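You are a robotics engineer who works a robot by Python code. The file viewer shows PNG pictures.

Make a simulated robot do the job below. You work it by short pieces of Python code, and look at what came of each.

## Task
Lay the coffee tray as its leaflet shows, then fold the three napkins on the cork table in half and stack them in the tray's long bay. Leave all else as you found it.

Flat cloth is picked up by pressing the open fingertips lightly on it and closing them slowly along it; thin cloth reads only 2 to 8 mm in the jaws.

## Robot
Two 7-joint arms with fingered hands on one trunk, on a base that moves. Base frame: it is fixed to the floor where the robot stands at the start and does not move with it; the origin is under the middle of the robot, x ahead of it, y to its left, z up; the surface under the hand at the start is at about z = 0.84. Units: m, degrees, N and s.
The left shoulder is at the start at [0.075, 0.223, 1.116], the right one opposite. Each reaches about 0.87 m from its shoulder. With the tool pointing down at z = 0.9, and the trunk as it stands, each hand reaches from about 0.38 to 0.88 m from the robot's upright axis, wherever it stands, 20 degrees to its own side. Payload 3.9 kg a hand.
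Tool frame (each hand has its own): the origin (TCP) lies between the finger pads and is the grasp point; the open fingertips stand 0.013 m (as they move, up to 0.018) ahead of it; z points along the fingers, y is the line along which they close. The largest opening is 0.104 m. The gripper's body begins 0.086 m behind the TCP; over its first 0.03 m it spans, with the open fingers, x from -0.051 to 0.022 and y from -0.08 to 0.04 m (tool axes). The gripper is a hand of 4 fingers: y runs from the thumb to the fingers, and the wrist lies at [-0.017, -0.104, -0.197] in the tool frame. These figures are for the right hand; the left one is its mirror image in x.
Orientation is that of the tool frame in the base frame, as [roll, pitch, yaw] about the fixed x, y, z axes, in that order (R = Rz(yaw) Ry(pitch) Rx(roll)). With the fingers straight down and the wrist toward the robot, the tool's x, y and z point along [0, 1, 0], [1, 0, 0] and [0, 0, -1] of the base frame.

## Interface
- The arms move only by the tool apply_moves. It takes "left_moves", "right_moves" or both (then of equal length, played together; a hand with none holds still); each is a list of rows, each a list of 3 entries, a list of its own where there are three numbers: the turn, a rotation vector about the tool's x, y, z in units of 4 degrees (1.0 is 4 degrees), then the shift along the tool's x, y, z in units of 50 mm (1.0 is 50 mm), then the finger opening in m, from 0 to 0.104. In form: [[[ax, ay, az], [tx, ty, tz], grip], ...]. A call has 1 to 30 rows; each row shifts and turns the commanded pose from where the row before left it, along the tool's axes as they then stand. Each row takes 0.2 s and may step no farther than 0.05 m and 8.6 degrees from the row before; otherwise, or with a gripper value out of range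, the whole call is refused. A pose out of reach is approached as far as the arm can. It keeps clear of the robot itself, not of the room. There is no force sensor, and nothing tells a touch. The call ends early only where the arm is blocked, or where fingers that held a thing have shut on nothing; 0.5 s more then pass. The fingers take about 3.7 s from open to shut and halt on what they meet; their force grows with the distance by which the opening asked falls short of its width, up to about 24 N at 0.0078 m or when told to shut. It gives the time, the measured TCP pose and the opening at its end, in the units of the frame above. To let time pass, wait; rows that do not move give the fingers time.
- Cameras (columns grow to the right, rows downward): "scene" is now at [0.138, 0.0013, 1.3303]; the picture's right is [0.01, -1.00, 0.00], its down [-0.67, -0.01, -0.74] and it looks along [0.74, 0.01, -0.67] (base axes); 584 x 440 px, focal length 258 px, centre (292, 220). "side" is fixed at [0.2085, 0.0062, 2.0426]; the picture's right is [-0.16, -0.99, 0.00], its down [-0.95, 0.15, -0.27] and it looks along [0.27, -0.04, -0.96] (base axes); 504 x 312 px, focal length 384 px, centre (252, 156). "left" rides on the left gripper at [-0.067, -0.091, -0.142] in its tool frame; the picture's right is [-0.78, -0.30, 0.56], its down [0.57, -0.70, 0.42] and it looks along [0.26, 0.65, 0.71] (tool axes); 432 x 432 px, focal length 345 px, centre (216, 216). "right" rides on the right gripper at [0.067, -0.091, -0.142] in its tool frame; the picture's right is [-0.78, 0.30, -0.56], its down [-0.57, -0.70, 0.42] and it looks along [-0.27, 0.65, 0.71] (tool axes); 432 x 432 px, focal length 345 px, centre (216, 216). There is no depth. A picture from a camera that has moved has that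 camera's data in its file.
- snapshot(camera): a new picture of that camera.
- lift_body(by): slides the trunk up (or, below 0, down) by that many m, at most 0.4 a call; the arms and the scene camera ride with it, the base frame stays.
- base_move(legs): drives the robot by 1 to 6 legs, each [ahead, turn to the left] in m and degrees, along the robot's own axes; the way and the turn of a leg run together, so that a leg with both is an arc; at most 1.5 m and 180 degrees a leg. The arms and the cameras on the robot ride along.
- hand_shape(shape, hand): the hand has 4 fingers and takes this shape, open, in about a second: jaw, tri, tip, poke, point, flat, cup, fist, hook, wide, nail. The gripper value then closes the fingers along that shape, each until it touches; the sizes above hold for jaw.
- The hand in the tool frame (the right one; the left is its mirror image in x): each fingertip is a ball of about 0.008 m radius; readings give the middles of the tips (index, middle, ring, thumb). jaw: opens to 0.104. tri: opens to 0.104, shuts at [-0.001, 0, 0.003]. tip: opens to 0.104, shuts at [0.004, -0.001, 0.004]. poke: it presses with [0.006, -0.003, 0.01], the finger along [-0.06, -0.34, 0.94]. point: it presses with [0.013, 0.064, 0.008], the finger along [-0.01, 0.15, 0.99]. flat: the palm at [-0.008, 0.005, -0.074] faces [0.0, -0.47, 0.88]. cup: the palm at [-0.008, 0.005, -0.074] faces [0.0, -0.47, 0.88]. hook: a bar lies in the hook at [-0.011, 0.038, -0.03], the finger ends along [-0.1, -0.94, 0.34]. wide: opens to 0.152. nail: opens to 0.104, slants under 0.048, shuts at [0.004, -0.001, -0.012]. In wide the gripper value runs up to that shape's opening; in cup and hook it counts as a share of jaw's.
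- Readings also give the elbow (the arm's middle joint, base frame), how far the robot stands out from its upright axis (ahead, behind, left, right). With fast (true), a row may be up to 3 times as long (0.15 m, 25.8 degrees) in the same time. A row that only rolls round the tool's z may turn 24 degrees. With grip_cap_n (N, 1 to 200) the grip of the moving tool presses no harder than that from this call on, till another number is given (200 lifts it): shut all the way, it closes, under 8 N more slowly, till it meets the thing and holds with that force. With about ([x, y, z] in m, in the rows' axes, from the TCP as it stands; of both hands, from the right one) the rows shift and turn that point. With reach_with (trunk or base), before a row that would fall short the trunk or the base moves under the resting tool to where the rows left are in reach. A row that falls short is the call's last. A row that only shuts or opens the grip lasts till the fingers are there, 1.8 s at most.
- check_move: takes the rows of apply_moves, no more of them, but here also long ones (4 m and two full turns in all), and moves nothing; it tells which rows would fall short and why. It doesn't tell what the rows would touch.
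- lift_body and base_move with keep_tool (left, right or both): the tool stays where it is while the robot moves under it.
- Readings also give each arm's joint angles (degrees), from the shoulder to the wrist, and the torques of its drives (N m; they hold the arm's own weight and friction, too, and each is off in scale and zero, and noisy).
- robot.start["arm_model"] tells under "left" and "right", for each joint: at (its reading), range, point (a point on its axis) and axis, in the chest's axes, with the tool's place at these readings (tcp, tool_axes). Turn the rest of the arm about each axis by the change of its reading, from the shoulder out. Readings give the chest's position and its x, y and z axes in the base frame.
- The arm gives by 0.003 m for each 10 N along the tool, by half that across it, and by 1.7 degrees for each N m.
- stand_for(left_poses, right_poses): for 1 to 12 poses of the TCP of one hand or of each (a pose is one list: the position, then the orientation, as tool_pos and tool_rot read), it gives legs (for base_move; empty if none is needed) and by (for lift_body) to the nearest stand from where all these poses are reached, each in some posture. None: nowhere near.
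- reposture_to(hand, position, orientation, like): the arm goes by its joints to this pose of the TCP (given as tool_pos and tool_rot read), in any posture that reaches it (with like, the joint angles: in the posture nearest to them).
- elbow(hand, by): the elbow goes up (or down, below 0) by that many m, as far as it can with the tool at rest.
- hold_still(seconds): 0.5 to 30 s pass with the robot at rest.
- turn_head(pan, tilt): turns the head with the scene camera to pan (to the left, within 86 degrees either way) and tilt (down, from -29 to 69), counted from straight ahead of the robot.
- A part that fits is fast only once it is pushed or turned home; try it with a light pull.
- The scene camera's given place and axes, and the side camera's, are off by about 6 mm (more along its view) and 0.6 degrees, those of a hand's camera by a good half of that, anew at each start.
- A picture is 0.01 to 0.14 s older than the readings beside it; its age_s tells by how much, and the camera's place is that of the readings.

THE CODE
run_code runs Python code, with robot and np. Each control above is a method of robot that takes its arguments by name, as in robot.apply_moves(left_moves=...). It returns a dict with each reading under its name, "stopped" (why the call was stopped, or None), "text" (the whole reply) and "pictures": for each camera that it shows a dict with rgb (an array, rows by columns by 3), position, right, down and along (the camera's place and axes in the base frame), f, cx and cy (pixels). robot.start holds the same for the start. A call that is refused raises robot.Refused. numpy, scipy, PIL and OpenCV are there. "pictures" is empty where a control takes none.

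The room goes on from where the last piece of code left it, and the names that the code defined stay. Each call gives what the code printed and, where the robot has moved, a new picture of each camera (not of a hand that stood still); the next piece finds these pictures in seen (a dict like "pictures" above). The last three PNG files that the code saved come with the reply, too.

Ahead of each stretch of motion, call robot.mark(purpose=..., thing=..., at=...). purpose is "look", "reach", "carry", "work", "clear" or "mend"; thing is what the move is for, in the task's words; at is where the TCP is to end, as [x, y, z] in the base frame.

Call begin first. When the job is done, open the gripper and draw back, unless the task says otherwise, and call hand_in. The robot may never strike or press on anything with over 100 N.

Request:
begin()

```text
The code runs in /workdir/runs/start0.
time_s: 0.0
left_tool_pos: [0.4874, 0.3592, 1.0611]
left_tool_rot: [179.6, 0.3, 89.8]
left_width: 0.1037
left_shape: jaw
left_fingertips: [[-0.0119, 0.0592, 0.0032], [0.0109, 0.0601, 0.0036], [0.0355, 0.0597, 0.0002], [-0.0004, -0.0596, 0.0014]]
left_joint angles: [15.0, 64.0, 18.7, 130.4, 65.9, -101.4, 32.5]
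left_joint torques: [8.81, 9.0, 8.09, 0.58, -1.0, 0.52, -0.05]
left_elbow: [0.152, 0.483, 1.011]
right_tool_pos: [0.5919, -0.1366, 1.0769]
right_tool_rot: [179.8, -0.6, 90.2]
right_width: 0.1037
right_shape: jaw
right_fingertips: [[0.0119, 0.0593, 0.0033], [-0.0108, 0.0604, 0.0043], [-0.0349, 0.0586, -0.0002], [-0.0002, -0.0602, 0.0009]]
right_joint angles: [72.3, 62.3, -38.7, 97.0, -113.4, 90.3, -136.4]
right_joint torques: [12.92, 8.96, 7.36, -0.86, 0.34, -0.45, -0.12]
right_elbow: [0.3039, -0.415, 1.144]
trunk travel left (down, up): [-0.568, 0.372]
robot x, y, heading: [0.0026, -0.0016, 0.1]
stands out: [0.67, 0.24, 0.56, 0.49]
chest position: [0.0003, 0.0001, 1.115]
chest axes: [[1.0, 0.0, -0.0002], [0.0, 1.0, -0.0001], [0.0002, 0.0001, 1.0]]
head pan, tilt: [0.8, 42.2]
at 0 s; pictures: scene, right, left, side
```

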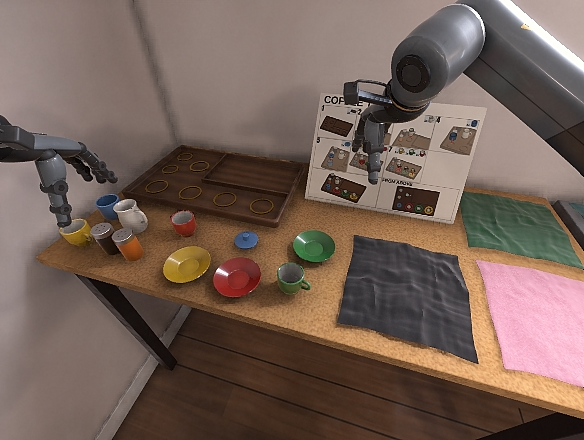

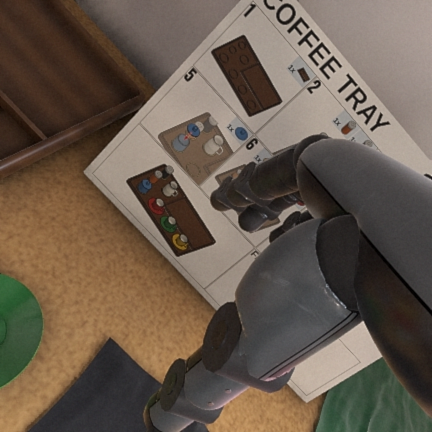

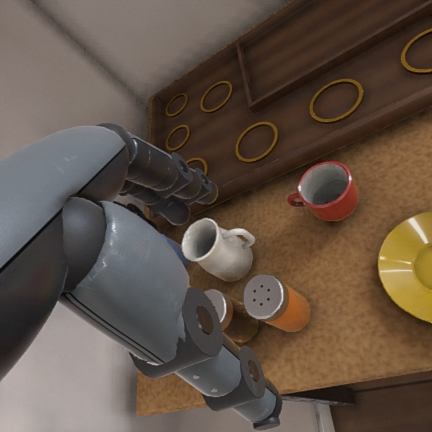

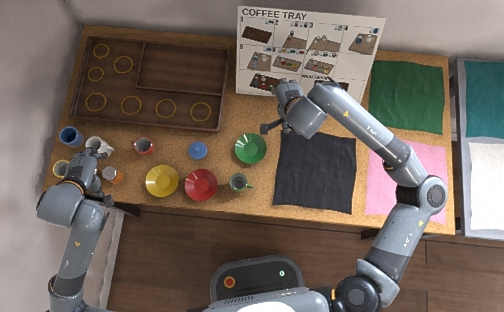

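```python
from PIL import Image
import cv2, json
S=robot.start
print(S.keys())
for k,v in S['pictures'].items():
    print(k,{a:(b if a!='rgb' else b.shape) for a,b in v.items()})
print(S['arm_model'])
def save(p,name,box=None,sc=3):
    im=Image.fromarray(p['rgb'] if isinstance(p,dict) else p)
    if box: im=im.crop(box)
    im=im.resize((int(im.width*sc),int(im.height*sc)),Image.BICUBIC)
    im.save(name)
save(S['pictures']['scene'],'a.png',(295,85,495,235),6)
save(S['pictures']['side'],'b.png',(225,0,395,110),7)
save(S['pictures']['right'],'c.png',None,3)
```

```text
dict_keys(['stopped', 'text', 'time_s', 'left_tool_pos', 'left_tool_rot', 'left_width', 'left_shape', 'left_fingertips', 'left_joint angles', 'left_joint torques', 'left_elbow', 'right_tool_pos', 'right_tool_rot', 'right_width', 'right_shape', 'right_fingertips', 'right_joint angles', 'right_joint torques', 'right_elbow', 'trunk travel left (down, up)', 'robot x, y, heading', 'stands out', 'chest position', 'chest axes', 'head pan, tilt', 'pictures', 'arm_model'])
scene {'position': array([1.3800e-01, 1.3000e-03, 1.3303e+00]), 'right': array([ 1.440e-02, -9.999e-01,  1.000e-04]), 'down': array([-0.672 , -0.0097, -0.7405]), 'along': array([ 0.7404,  0.0106, -0.672 ]), 'f': 258.4, 'cx': 292.0, 'cy': 220.0, 'age_s': 0.026, 'rgb': (440, 584, 3)}
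right {'position': array([ 0.5006, -0.0706,  1.2189]), 'right': array([ 0.2958, -0.7813,  0.5496]), 'down': array([-0.6993, -0.569 , -0.4326]), 'along': array([ 0.6508, -0.2563, -0.7147]), 'f': 345.4, 'cx': 216.0, 'cy': 216.0, 'age_s': 0.031, 'rgb': (432, 432, 3)}
left {'position': array([0.3964, 0.2941, 1.2029]), 'right': array([-0.2965, -0.7772, -0.555 ]), 'down': array([-0.6956,  0.574 , -0.4321]), 'along': array([ 0.6545,  0.2579, -0.7108]), 'f': 345.4, 'cx': 216.0, 'cy': 216.0, 'age_s': 0.039, 'rgb': (432, 432, 3)}
side {'position': array([0.2085, 0.0062, 2.0426]), 'right': array([-0.158 , -0.9874,  0.    ]), 'down': array([-0.9508,  0.1521, -0.2701]), 'along': array([ 0.2667, -0.0427, -0.9628]), 'f': 383.5, 'cx': 252.0, 'cy': 156.0, 'age_s': 0.051, 'rgb': (312, 504, 3)}
{'left': {'at': [15.03, 63.98, 18.71, 130.43, 65.92, -101.4, 32.52], 'range': [[-66.0, 170.0], [-23.0, 147.0], [-147.0, 147.0], [2.0, 144.0], [-164.0, 164.0], [-115.0, 115.0], [-172.0, 172.0]], 'point': [[0.0698, 0.1535, 0.0001], [0.0751, 0.2228, 0.0008], [0.0905, 0.3001, -0.0353], [0.1519, 0.4827, -0.1042], [0.2308, 0.4471, -0.0315], [0.3812, 0.3775, 0.1418], [0.4146, 0.3771, 0.0981]], 'axis': [[0.0001, -0.9553, -0.2956], [0.9657, -0.0767, 0.2479], [-0.1776, -0.8917, 0.4162], [0.489, -0.447, -0.749], [-0.5349, 0.5246, -0.6623], [-0.4296, -0.8438, -0.3215], [-0.6075, 0.0067, 0.7943]], 'slides': [False, False, False, False, False, False, False], 'tcp': [0.487, 0.3591, -0.0539], 'tool_axes': [[0.0031, 1.0, -0.006], [1.0, -0.0031, 0.0071], [0.0071, -0.006, -1.0]]}, 'right': {'at': [72.33, 62.29, -38.67, 97.01, -113.44, 90.28, -136.4], 'range': [[-66.0, 170.0], [-23.0, 147.0], [-147.0, 147.0], [2.0, 144.0], [-164.0, 164.0], [-115.0, 115.0], [-172.0, 172.0]], 'point': [[0.0698, -0.1536, 0.0001], [0.0894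, -0.2189, 0.0137], [0.1477, -0.2831, 0.0142], [0.3035, -0.415, 0.0286], [0.3881, -0.3597, 0.0793], [0.4866, -0.1557, 0.1579], [0.5198, -0.1552, 0.1141]], 'axis': [[-0.0001, -0.9554, 0.2955], [-0.3034, -0.2815, -0.9103], [0.6725, -0.7401, 0.0047], [-0.3375, -0.301, 0.8919], [0.5716, 0.6873, 0.4483], [-0.5519, 0.7263, -0.4098], [0.6044, 0.0099, -0.7966]], 'slides': [False, False, False, False, False, False, False], 'tcp': [0.5916, -0.1367, -0.0381], 'tool_axes': [[-0.0035, 1.0, 0.0097], [1.0, 0.0034, 0.0033], [0.0033, 0.0098, -1.0]]}}
at 0 s; pictures: a.png, b.png, c.png
```

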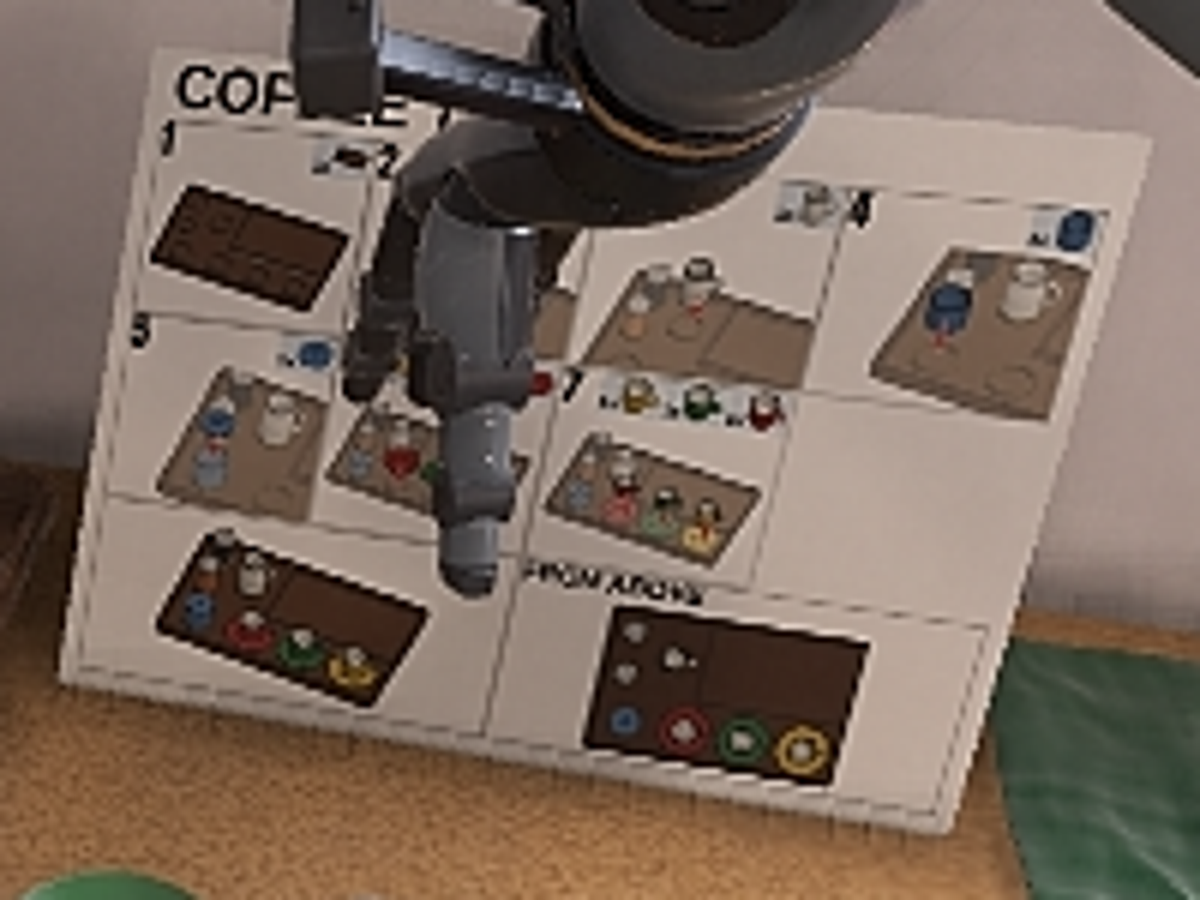

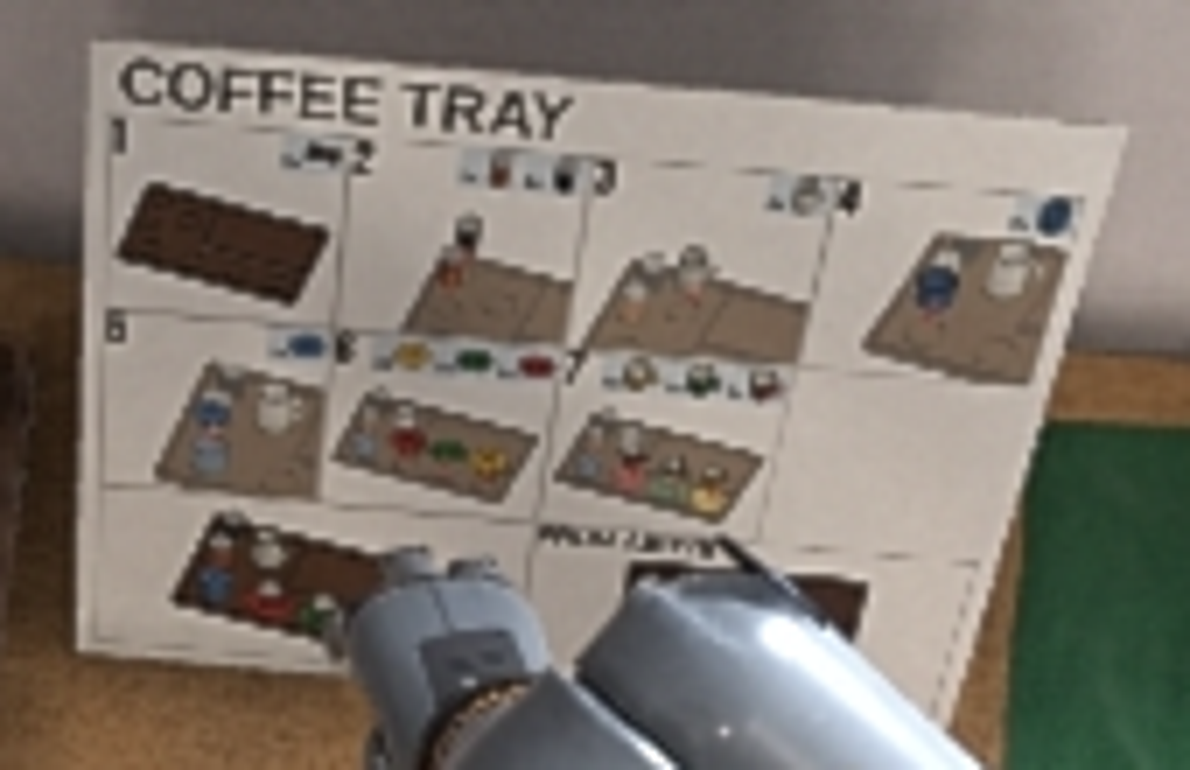

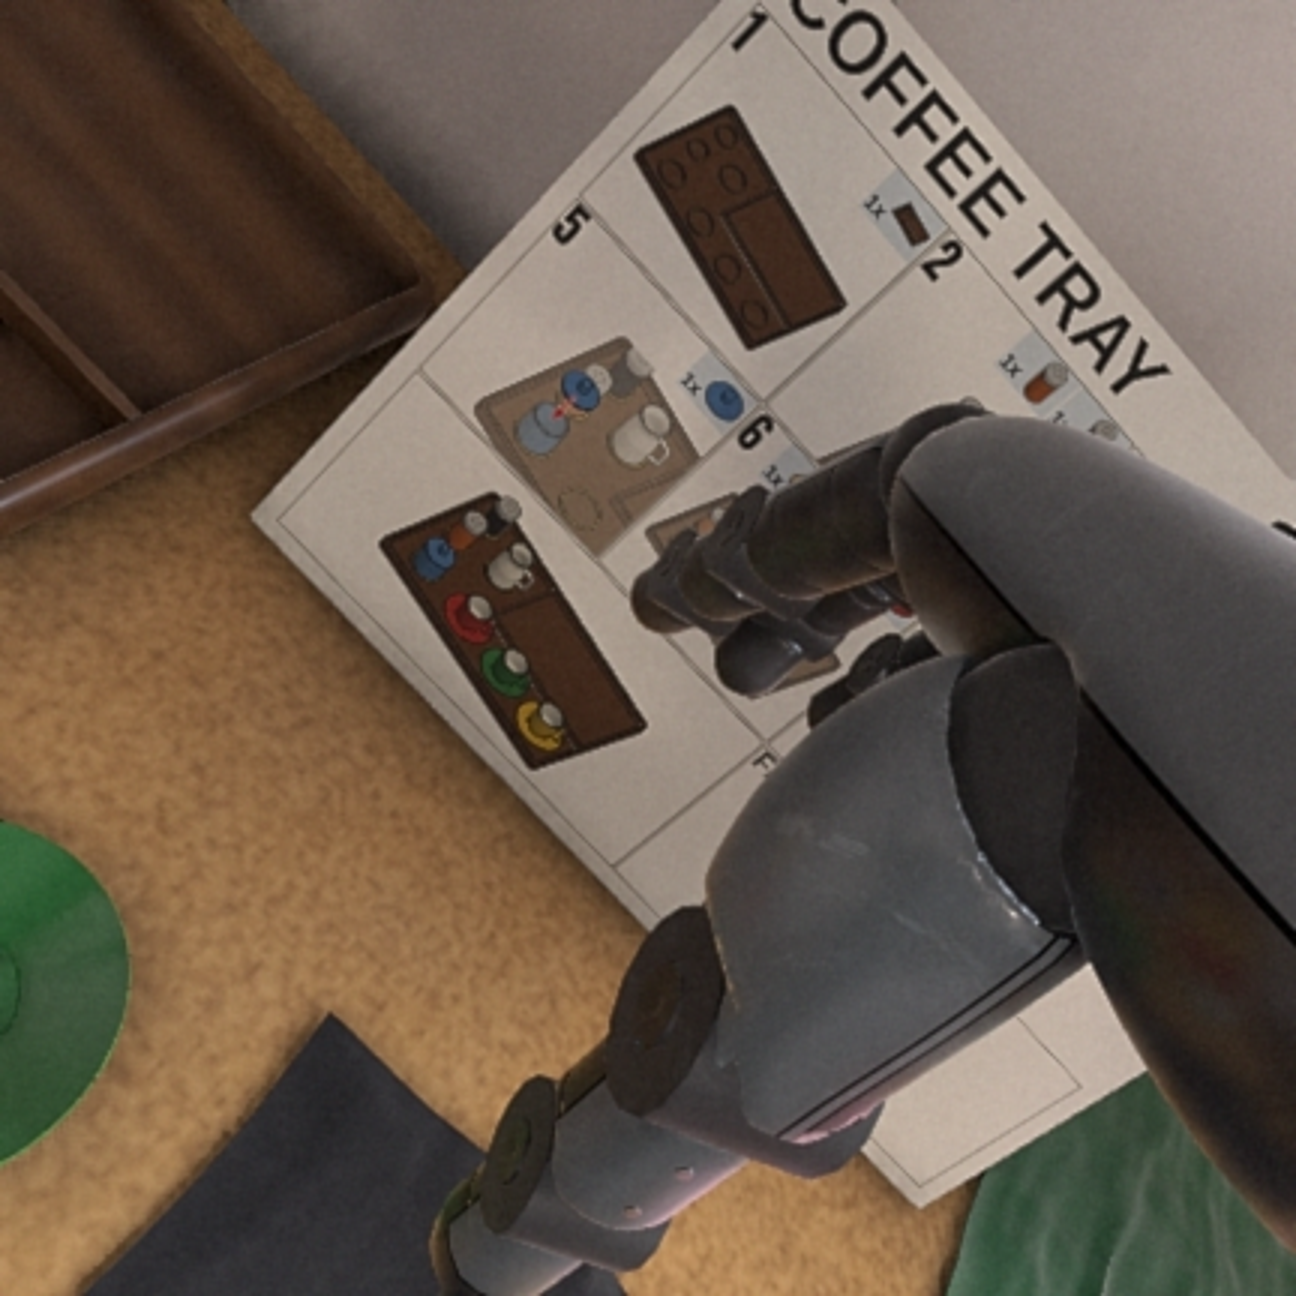

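```python
save(S['pictures']['scene'],'a.png',(30,130,350,320),4.5)
save(S['pictures']['side'],'b.png',(30,20,290,220),5.5)
save(S['pictures']['left'],'c.png',None,3)
```

```text
at 0 s; pictures: a.png, b.png, c.png
```

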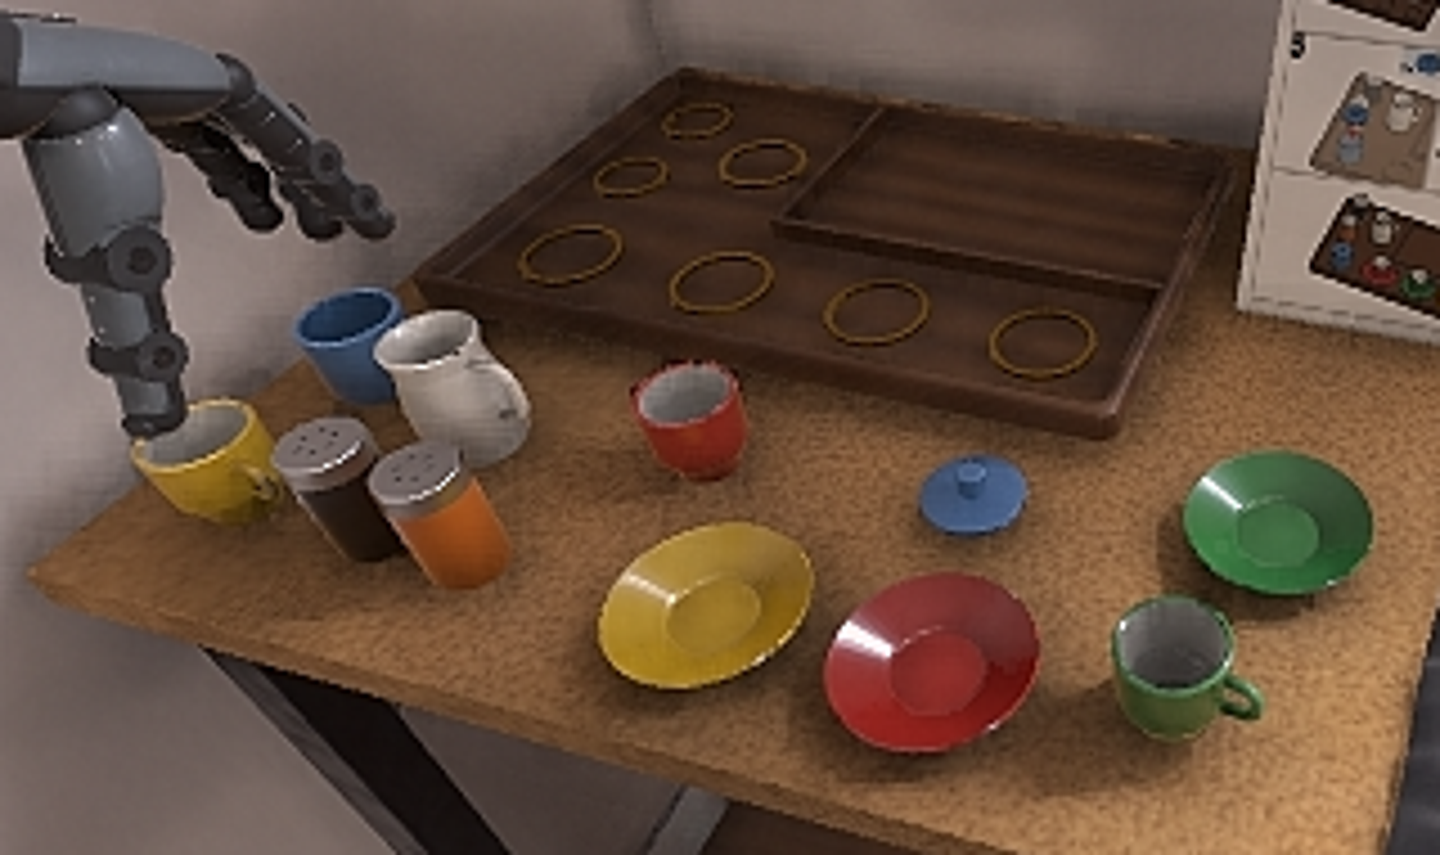

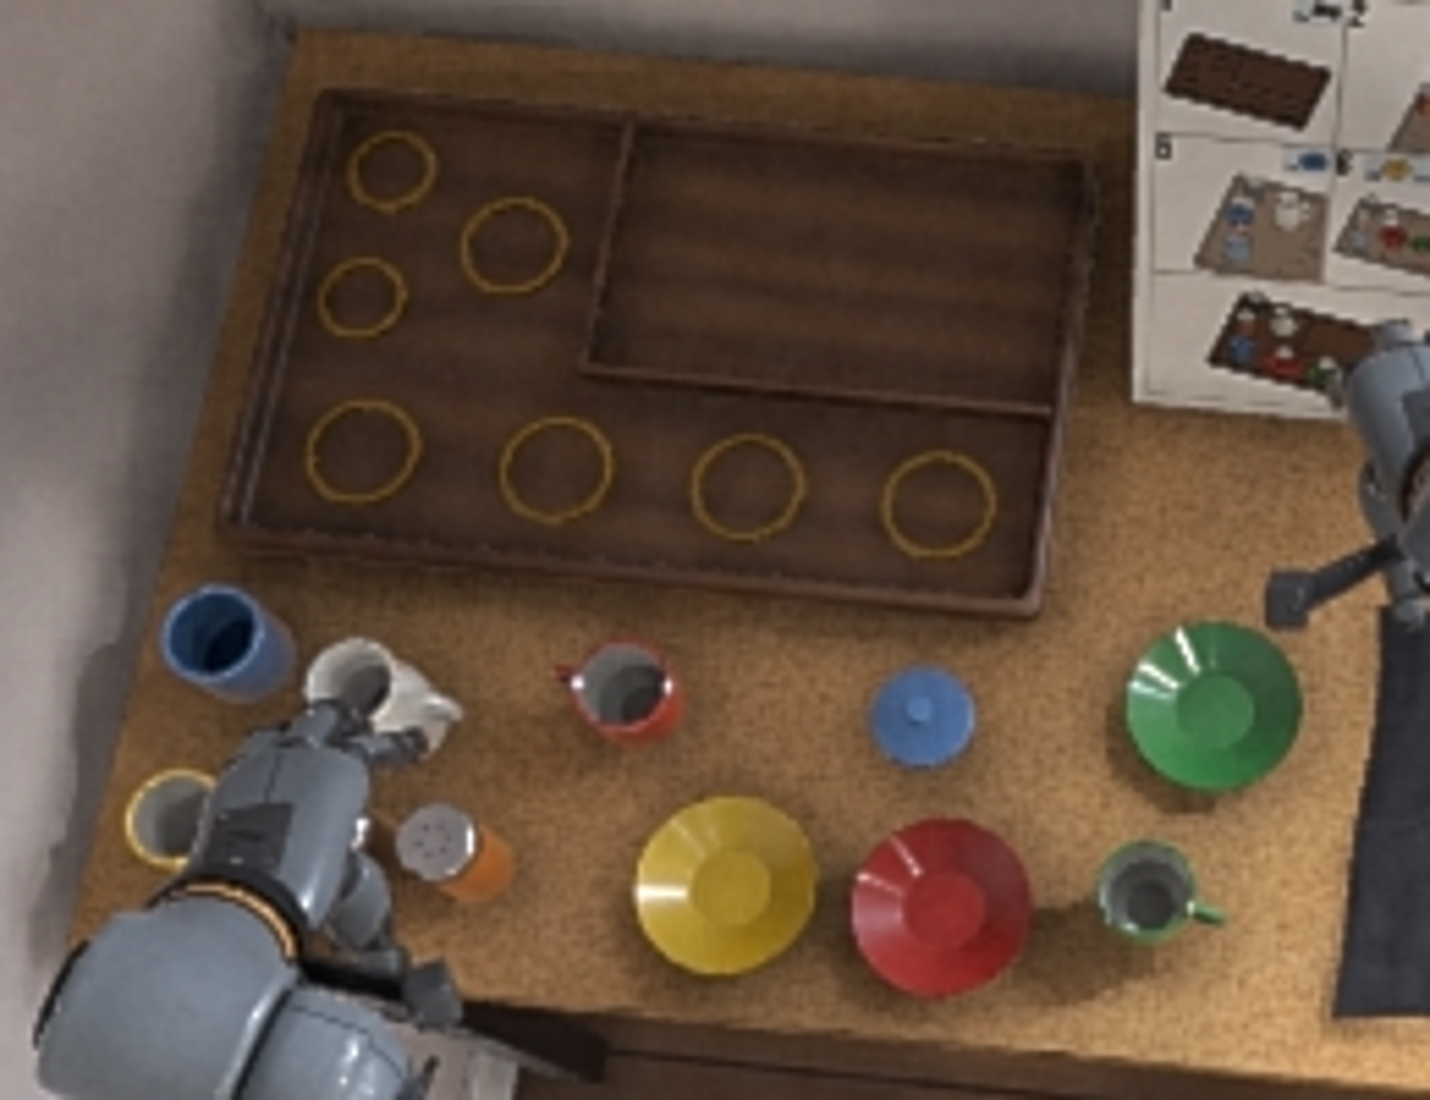

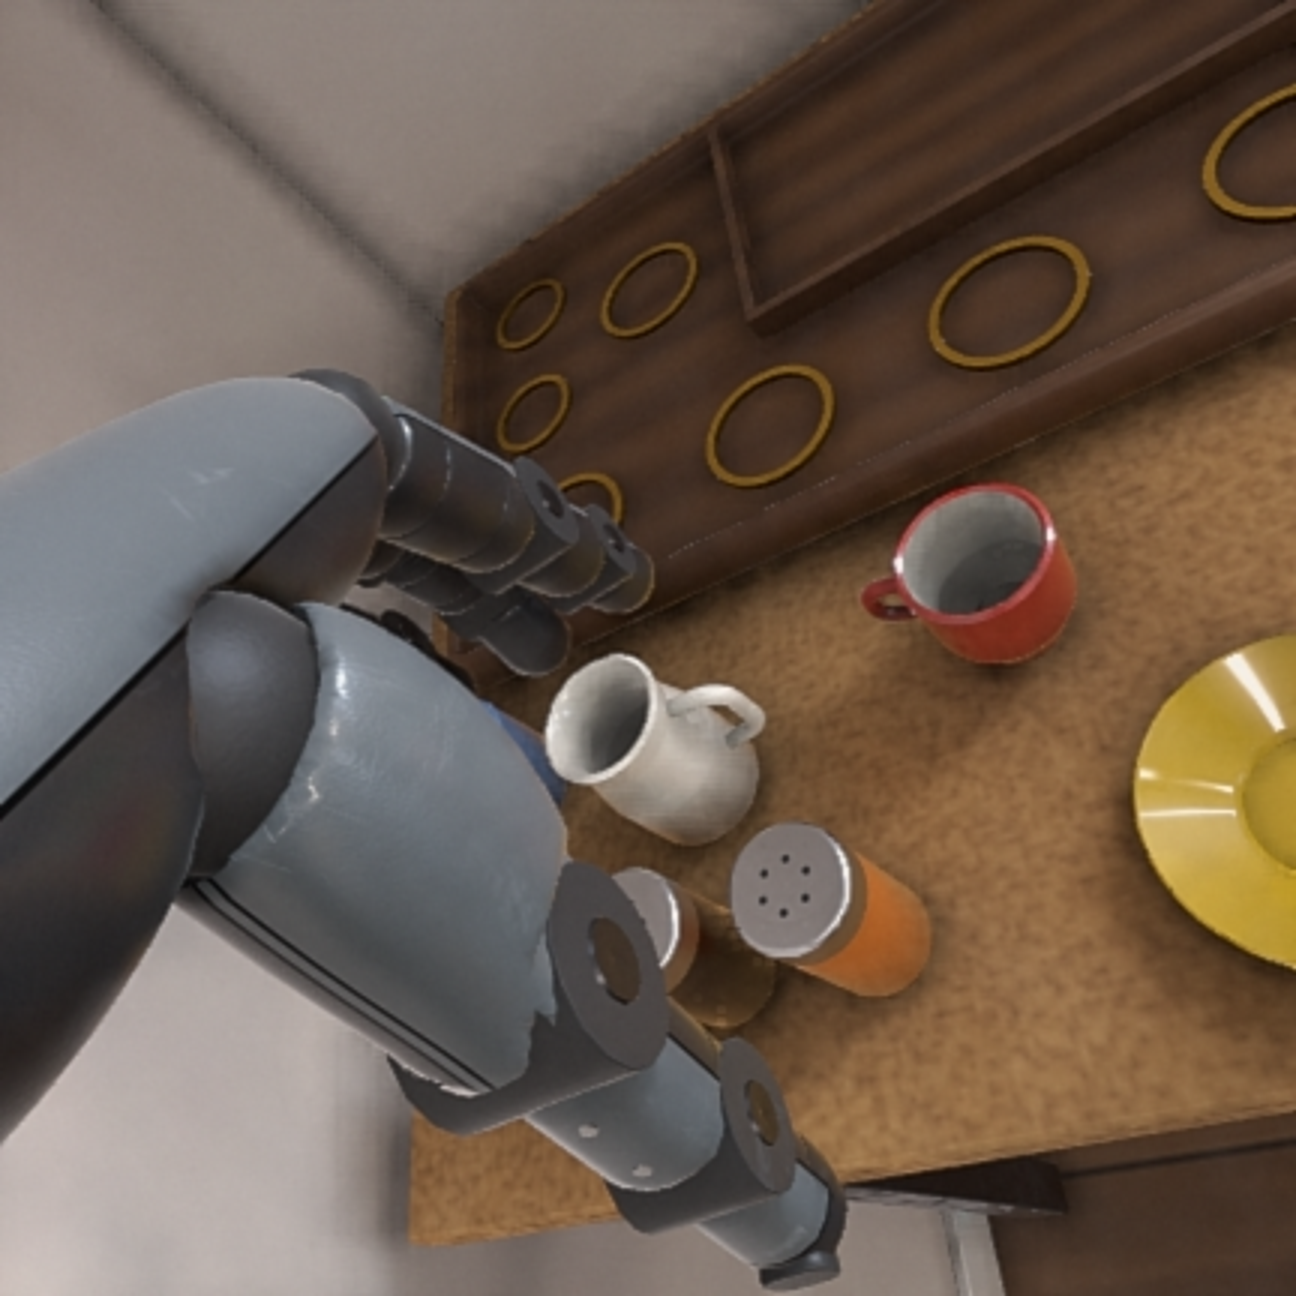

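```python
from scipy.spatial.transform import Rotation as Rot
from scipy.optimize import least_squares
np.set_printoptions(precision=4,suppress=True,linewidth=160)
P0=S['pictures']
def ray(p,u,v):
    d=np.array(p['along'])+np.array(p['right'])*(u-p['cx'])/p['f']+np.array(p['down'])*(v-p['cy'])/p['f']
    return np.array(p['position'],float),d/np.linalg.norm(d)
def onz(p,u,v,z):
    o,d=ray(p,u,v); return o+d*(z-o[2])/d[2]
def proj(p,X):
    X=np.asarray(X,float)-np.array(p['position'])
    z=X@np.array(p['along'])
    return np.stack([p['cx']+p['f']*(X@np.array(p['right']))/z,p['cy']+p['f']*(X@np.array(p['down']))/z],-1)
def tri(obs):
    A=np.zeros((3,3));b=np.zeros(3)
    for p,u,v in obs:
        o,d=ray(p,u,v);M=np.eye(3)-np.outer(d,d);A+=M;b+=M@o
    X=np.linalg.solve(A,b)
    return X,[np.round(proj(p,X)-[u,v],1).tolist() for p,u,v in obs]
sc=lambda x,y:(P0['scene'],30+x/4.5,130+y/4.5)
sd=lambda x,y:(P0['side'],30+x/5.5,20+y/5.5)
lf=lambda x,y:(P0['left'],x/3,y/3)
pts={
'r_dark':[sc(697,120),sd(392,171),lf(531,314)],
'r_orange':[sc(631,177),sd(362,297),lf(533,414)],
'r_jug':[sc(762,163),sd(514,245),lf(649,290)],
'r_sugar':[sc(570,254),sd(364,451)],
'r_red':[sc(721,283),sd(556,469),lf(770,426)],
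'r_green':[sc(876,312),sd(748,487),lf(1009,302)],
'r_yel':[sc(1042,343),sd(938,504)],
'orange_top':[sc(415,471),sd(436,841),lf(790,888)],
'redcup_top':[sc(687,394),sd(622,686),lf(975,553)],
'jug_top':[sc(427,340),sd(352,680),lf(601,718)],
'sugar_top':[sc(348,318),sd(213,636)],
'yelcup_top':[sc(194,434),sd(176,818)],
'grcup_top':[sc(1173,642),sd(1147,888)],
'lid_knob':[sc(971,470),sd(918,709)],
'ysaucer_c':[sc(712,614),sd(734,889)],
'rsaucer_c':[sc(936,672),sd(945,909)],
'gsaucer_c':[sc(1277,533),sd(1215,712)],
'ysaucer_rim':[sc(706,604),sd(727,885)],
'rsaucer_rim':[sc(932,661),sd(941,906)],
'gsaucer_rim':[sc(1278,522),sd(1214,705)],
'bay_corner':[sc(775,222),sd(587,369),lf(755,315)],
'table_fl':[sc(28,572),lf(412,1245)],
}
for k,v in pts.items():
    print(k,*tri(v))
```

```text
r_dark [0.9817 0.4014 0.8739] [[-0.0, -1.0], [1.3, 0.1], [-0.8, 2.3]]
r_orange [0.9001 0.426  0.8705] [[-0.0, -1.1], [1.1, -0.1], [-0.5, 2.6]]
r_jug [0.9195 0.3316 0.8717] [[0.0, -1.0], [0.9, 0.2], [-0.6, 2.2]]
r_sugar [0.8009 0.435  0.8646] [[-0.2, 0.0], [0.2, -0.1]]
r_red [0.7679 0.3177 0.8692] [[-0.1, -1.0], [0.9, -0.0], [-0.4, 2.5]]
r_green [0.7375 0.2065 0.8692] [[0.1, -1.0], [0.5, 0.2], [-0.4, 2.3]]
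r_yel [0.7136 0.0975 0.8602] [[-0.1, 0.0], [0.1, -0.0]]
orange_top [0.5374 0.3859 0.9201] [[-0.3, -0.5], [0.6, -0.9], [0.4, 3.7]]
redcup_top [0.6141 0.2813 0.9047] [[-0.7, -0.6], [0.9, -0.4], [0.1, 2.2]]
jug_top [0.6337 0.4244 0.926 ] [[0.0, -0.7], [0.7, -0.4], [-0.4, 3.0]]
sugar_top [0.6841 0.5126 0.8977] [[-1.1, 0.3], [0.6, -0.6]]
yelcup_top [0.5779 0.5347 0.902 ] [[-1.1, 0.4], [0.5, -0.6]]
grcup_top [0.4516 0.0085 0.9026] [[-0.0, -0.0], [0.0, -0.0]]
lid_knob [0.5822 0.1223 0.8775] [[-0.5, 0.1], [0.3, -0.1]]
ysaucer_c [0.4979 0.2421 0.8581] [[-0.1, 0.0], [0.0, -0.0]]
rsaucer_c [0.4684 0.1247 0.8531] [[-0.1, 0.0], [0.1, -0.0]]
gsaucer_c [ 0.5601 -0.0462  0.8539] [[0.1, 0.0], [-0.1, -0.0]]
ysaucer_rim [0.4996 0.2444 0.8638] [[-0.2, 0.1], [0.1, -0.1]]
rsaucer_rim [0.4687 0.1257 0.8616] [[-0.2, 0.0], [0.1, -0.1]]
gsaucer_rim [ 0.5625 -0.0463  0.8601] [[0.0, -0.0], [-0.0, -0.0]]
bay_corner [0.8233 0.2926 0.8822] [[0.2, -1.2], [0.5, 0.1], [0.2, 2.5]]
table_fl [0.5362 0.6305 0.8385] [[0.9, -0.1], [-0.9, 1.1]]
at 0 s; pictures: none, as the robot has not moved
```

```python
save(P0['side'],'a.png',None,3)
save(P0['scene'],'b.png',None,2.5)
save(P0['side'],'c.png',(260,40,504,240),5.5)
```

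```text
at 0 s; pictures: a.png, b.png, c.png
```

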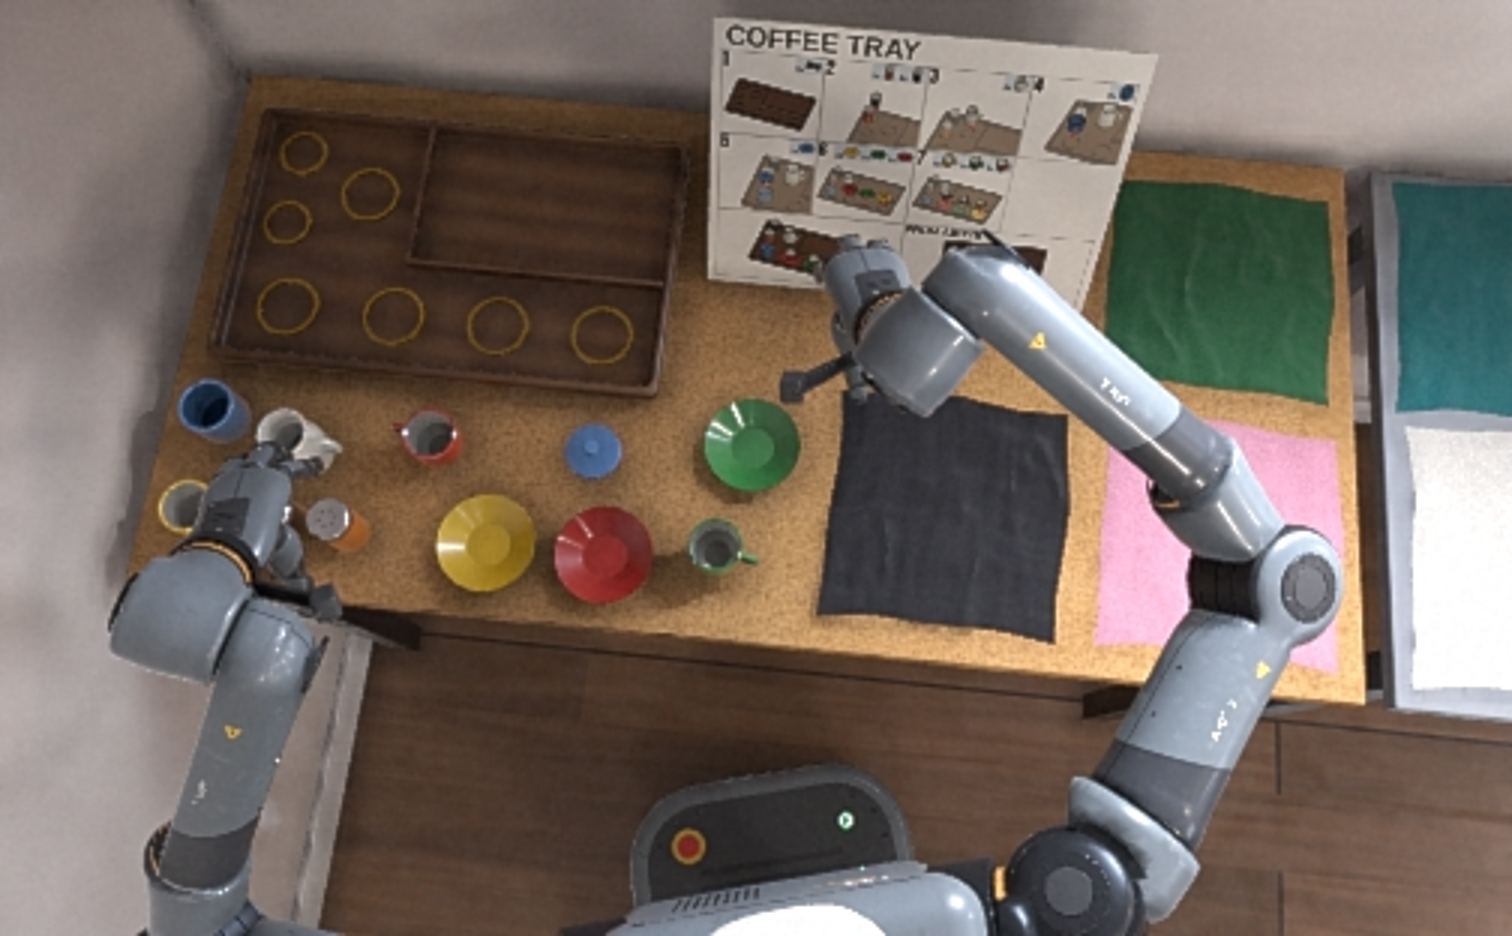

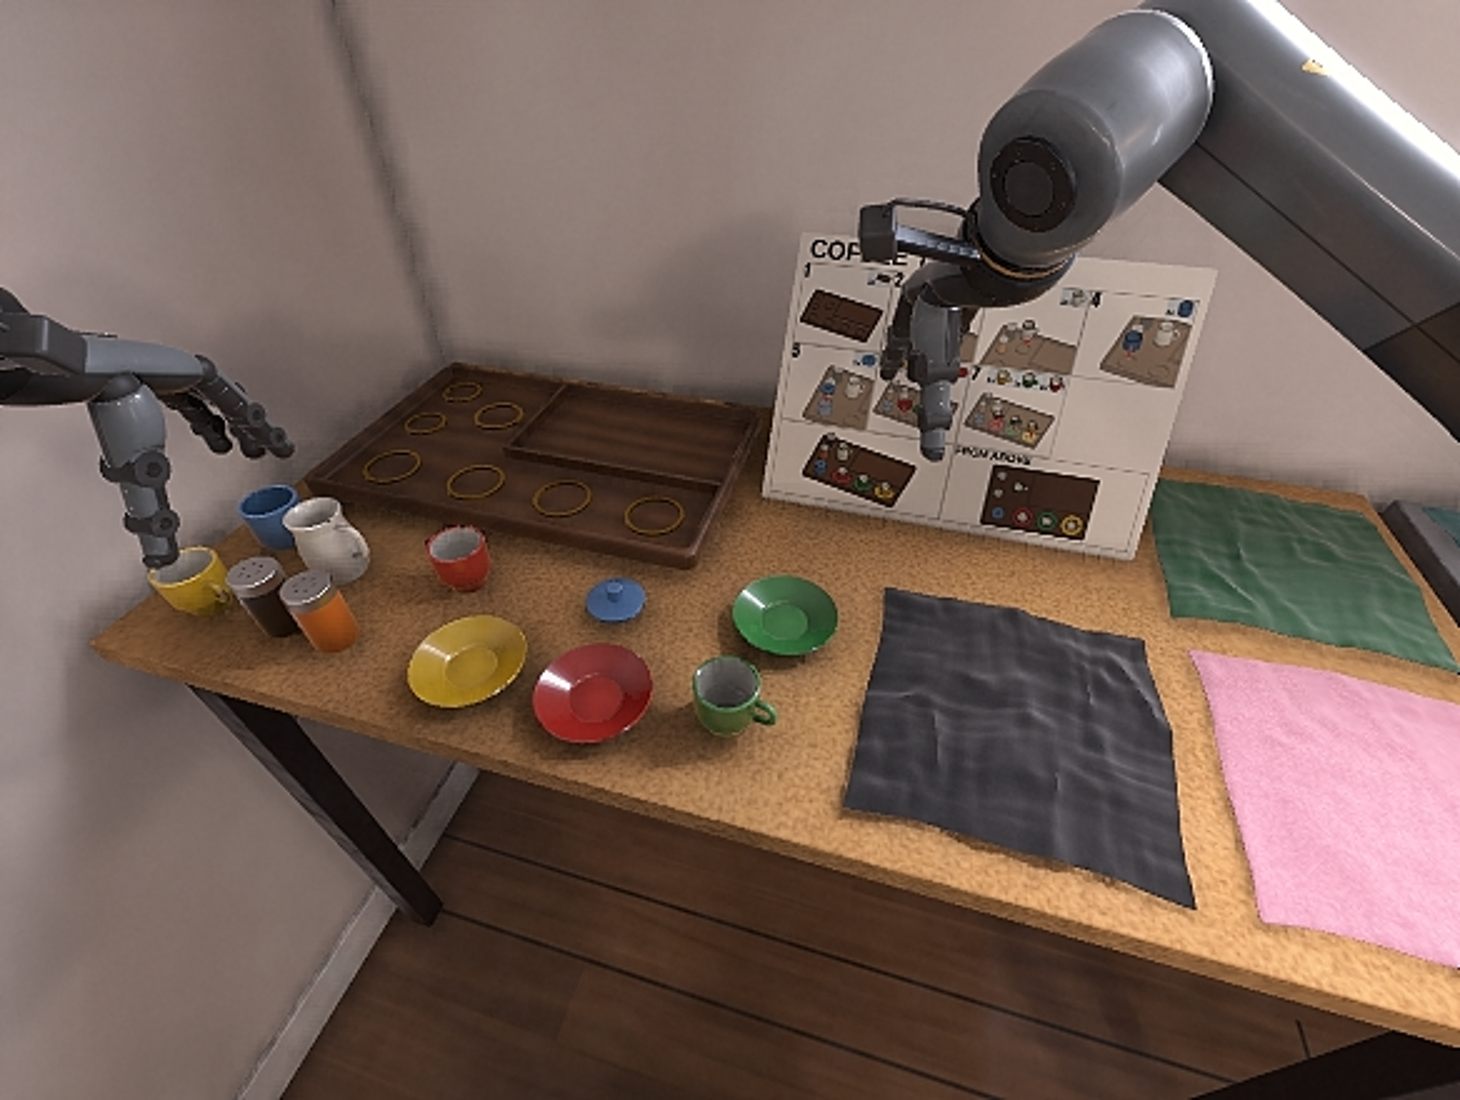

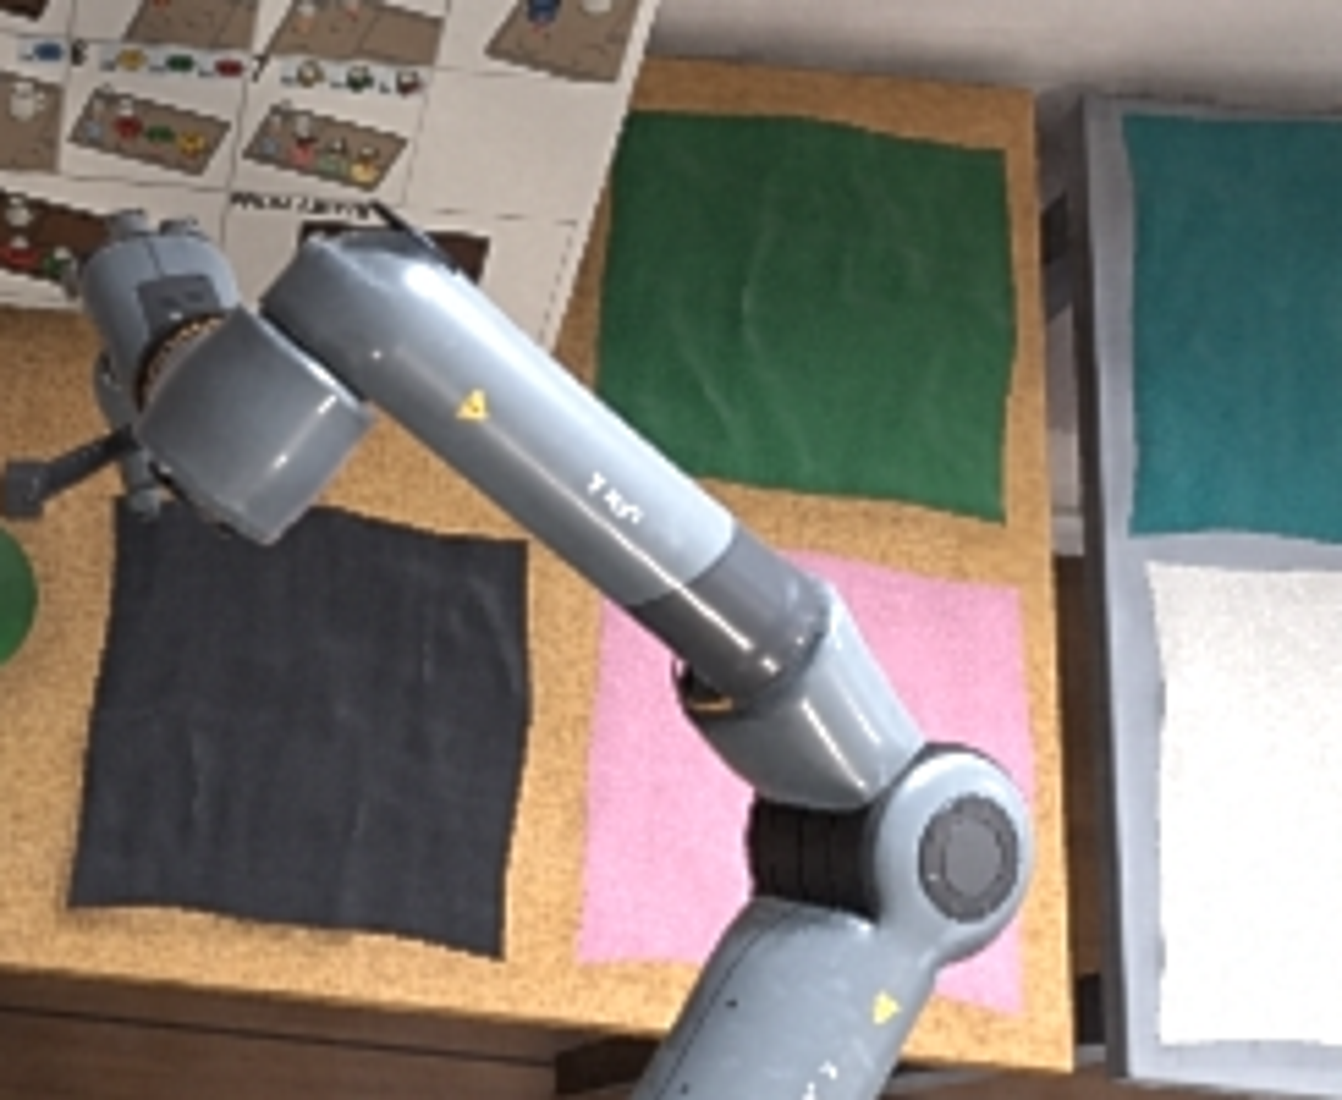

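```python
s3=lambda x,y:(P0['side'],x/3,y/3)
c25=lambda x,y:(P0['scene'],x/2.5,y/2.5)
s55=lambda x,y:(P0['side'],260+x/5.5,40+y/5.5)
zt=0.84
T={}
T['bl']=onz(*s3(250,75),zt);T['br']=onz(*s3(1343,170),zt);T['fr']=onz(*s3(1365,703),zt);T['fl']=onz(*c25(92,643),zt)
for k,v in T.items():print(k,v)
e=T['fr']-T['fl'];print(np.degrees(np.arctan2(e[0],-e[1])), np.linalg.norm(e))
e=T['br']-T['bl'];print(np.degrees(np.arctan2(e[0],-e[1])), np.linalg.norm(e))
print('wall base',onz(*s3(372,640),0),onz(*s3(322,925),0),onz(*c25(478,775),0),onz(*c25(282,1098),0))
print('leg',onz(*s3(417,648),0),onz(*c25(430,925),0),onz(*s3(1085,717),0))
print('corner',tri([s3(200,18),c25(385,180)]))
for n,a in {'blk_bl':[s55(117,495),c25(885,588)],'blk_br':[s55(527,542),c25(1143,640)],'blk_fl':[s55(68,906),c25(843,807)],'blk_fr':[s55(502,958),c25(1196,908)],
 'pink_fl':[s55(578,962),c25(1263,922)],'gr_br':[s55(1005,152),c25(1362,515)],'leaf_tl':[s3(714,18),c25(803,233)],'leaf_tr':[s3(1158,55),c25(1217,268)],'leaf_bl':[s3(709,277),c25(763,496)],'tab_br':[s3(1343,170),c25(1367,493)]}.items():
    print(n,*tri(a))
print('leaf_br',onz(*c25(1134,558),zt))
print('green',[onz(*s55(*q),zt) for q in [(622,112),(1005,152),(1005,522),(595,470)]])
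print('pink',[onz(*s55(*q),zt) for q in [(1020,590),(1022,1013),(578,962)]],onz(*c25(1190,651),zt))
print('base front',onz(*s3(770,770),0.3))
```

```text
bl [1.1216 0.4754 0.84  ]
br [ 0.7909 -0.7829  0.84  ]
fr [ 0.1953 -0.625   0.84  ]
fl [0.5343 0.6289 0.84  ]
-15.128091766856837 1.298888529414968
-14.726777914185197 1.301041209765214
wall base [0.5695 0.6366 0.    ] [0.1104 0.751  0.    ] [0.8543 0.5696 0.    ] [0.3021 0.7132 0.    ]
leg [0.5428 0.5591 0.    ] [0.5528 0.5679 0.    ] [ 0.24   -0.5781  0.    ]
corner (array([0.952 , 0.3991, 1.1499]), [[-0.9, 0.4], [1.0, -0.1]])
blk_bl [ 0.6124 -0.1549  0.848 ] [[-0.4, -0.1], [0.5, 0.1]]
blk_br [ 0.5448 -0.3909  0.8489] [[-0.3, -0.2], [0.5, 0.2]]
blk_fl [ 0.373  -0.0831  0.852 ] [[-0.4, -0.0], [0.6, 0.2]]
blk_fr [ 0.3071 -0.3218  0.8434] [[-0.3, -0.3], [0.9, 0.7]]
pink_fl [ 0.2986 -0.3637  0.8428] [[-0.4, -0.5], [1.2, 1.0]]
gr_br [ 0.7543 -0.7542  0.8374] [[-0.3, -0.2], [0.5, 0.1]]
leaf_tl [ 0.9112 -0.0675  1.1077] [[0.6, -0.1], [-0.6, -0.0]]
leaf_tr [ 0.8057 -0.4713  1.1074] [[-0.1, -0.1], [0.1, -0.0]]
leaf_bl [ 0.77   -0.03    0.8467] [[0.1, -0.0], [-0.1, -0.0]]
tab_br [ 0.789  -0.7793  0.8448] [[-0.2, -0.1], [0.3, 0.1]]
leaf_br [ 0.6715 -0.4413  0.84  ]
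green [array([ 0.8181, -0.5208,  0.84  ]), array([ 0.7523, -0.7534,  0.84  ]), array([ 0.5135, -0.6816,  0.84  ]), array([ 0.5848, -0.446 ,  0.84  ])]
pink [array([ 0.4708, -0.678 ,  0.84  ]), array([ 0.2297, -0.6061,  0.84  ]), array([ 0.2972, -0.3656,  0.84  ])] [ 0.5398 -0.4362  0.84  ]
base front [ 0.2341 -0.0187  0.3   ]
at 0 s; pictures: none, as the robot has not moved
```

```python
def rectify(p,quad,W,H,name):
    M=cv2.getPerspectiveTransform(np.float32([[0,0],[W,0],[W,H],[0,H]]),np.float32(quad))
    im=cv2.warpPerspective(p['rgb'],M,(W,H),flags=cv2.INTER_LANCZOS4|cv2.WARP_INVERSE_MAP)
    im=(255*np.clip(im/200.,0,1)**0.75).astype(np.uint8)
    Image.fromarray(im).save(name)
rectify(P0['right'],np.array([[425,372],[755,735],[612,866],[275,517]])/3,1500,660,'a.png')
rectify(P0['scene'],np.array([[295+520/6,85+555/6],[295+990/6,85+628/6],[295+937/6,85+815/6],[295+485/6,85+735/6]]),1500,660,'b.png')
rectify(P0['right'],np.array([[590,205],[765,405],[600,556],[425,372]])/3,900,800,'c.png')
print(robot.check_move(left_moves=[[[0,0,0],[0,4,2],0.1]])['text'])
```

```text
every row is in reach
left fingertips at the last pose, as now bent (base frame): [[0.747, 0.346, 0.96], [0.748, 0.369, 0.959], [0.748, 0.393, 0.963], [0.628, 0.358, 0.961]]
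at 0 s; pictures: scene, side, a.png, b.png, c.png
```

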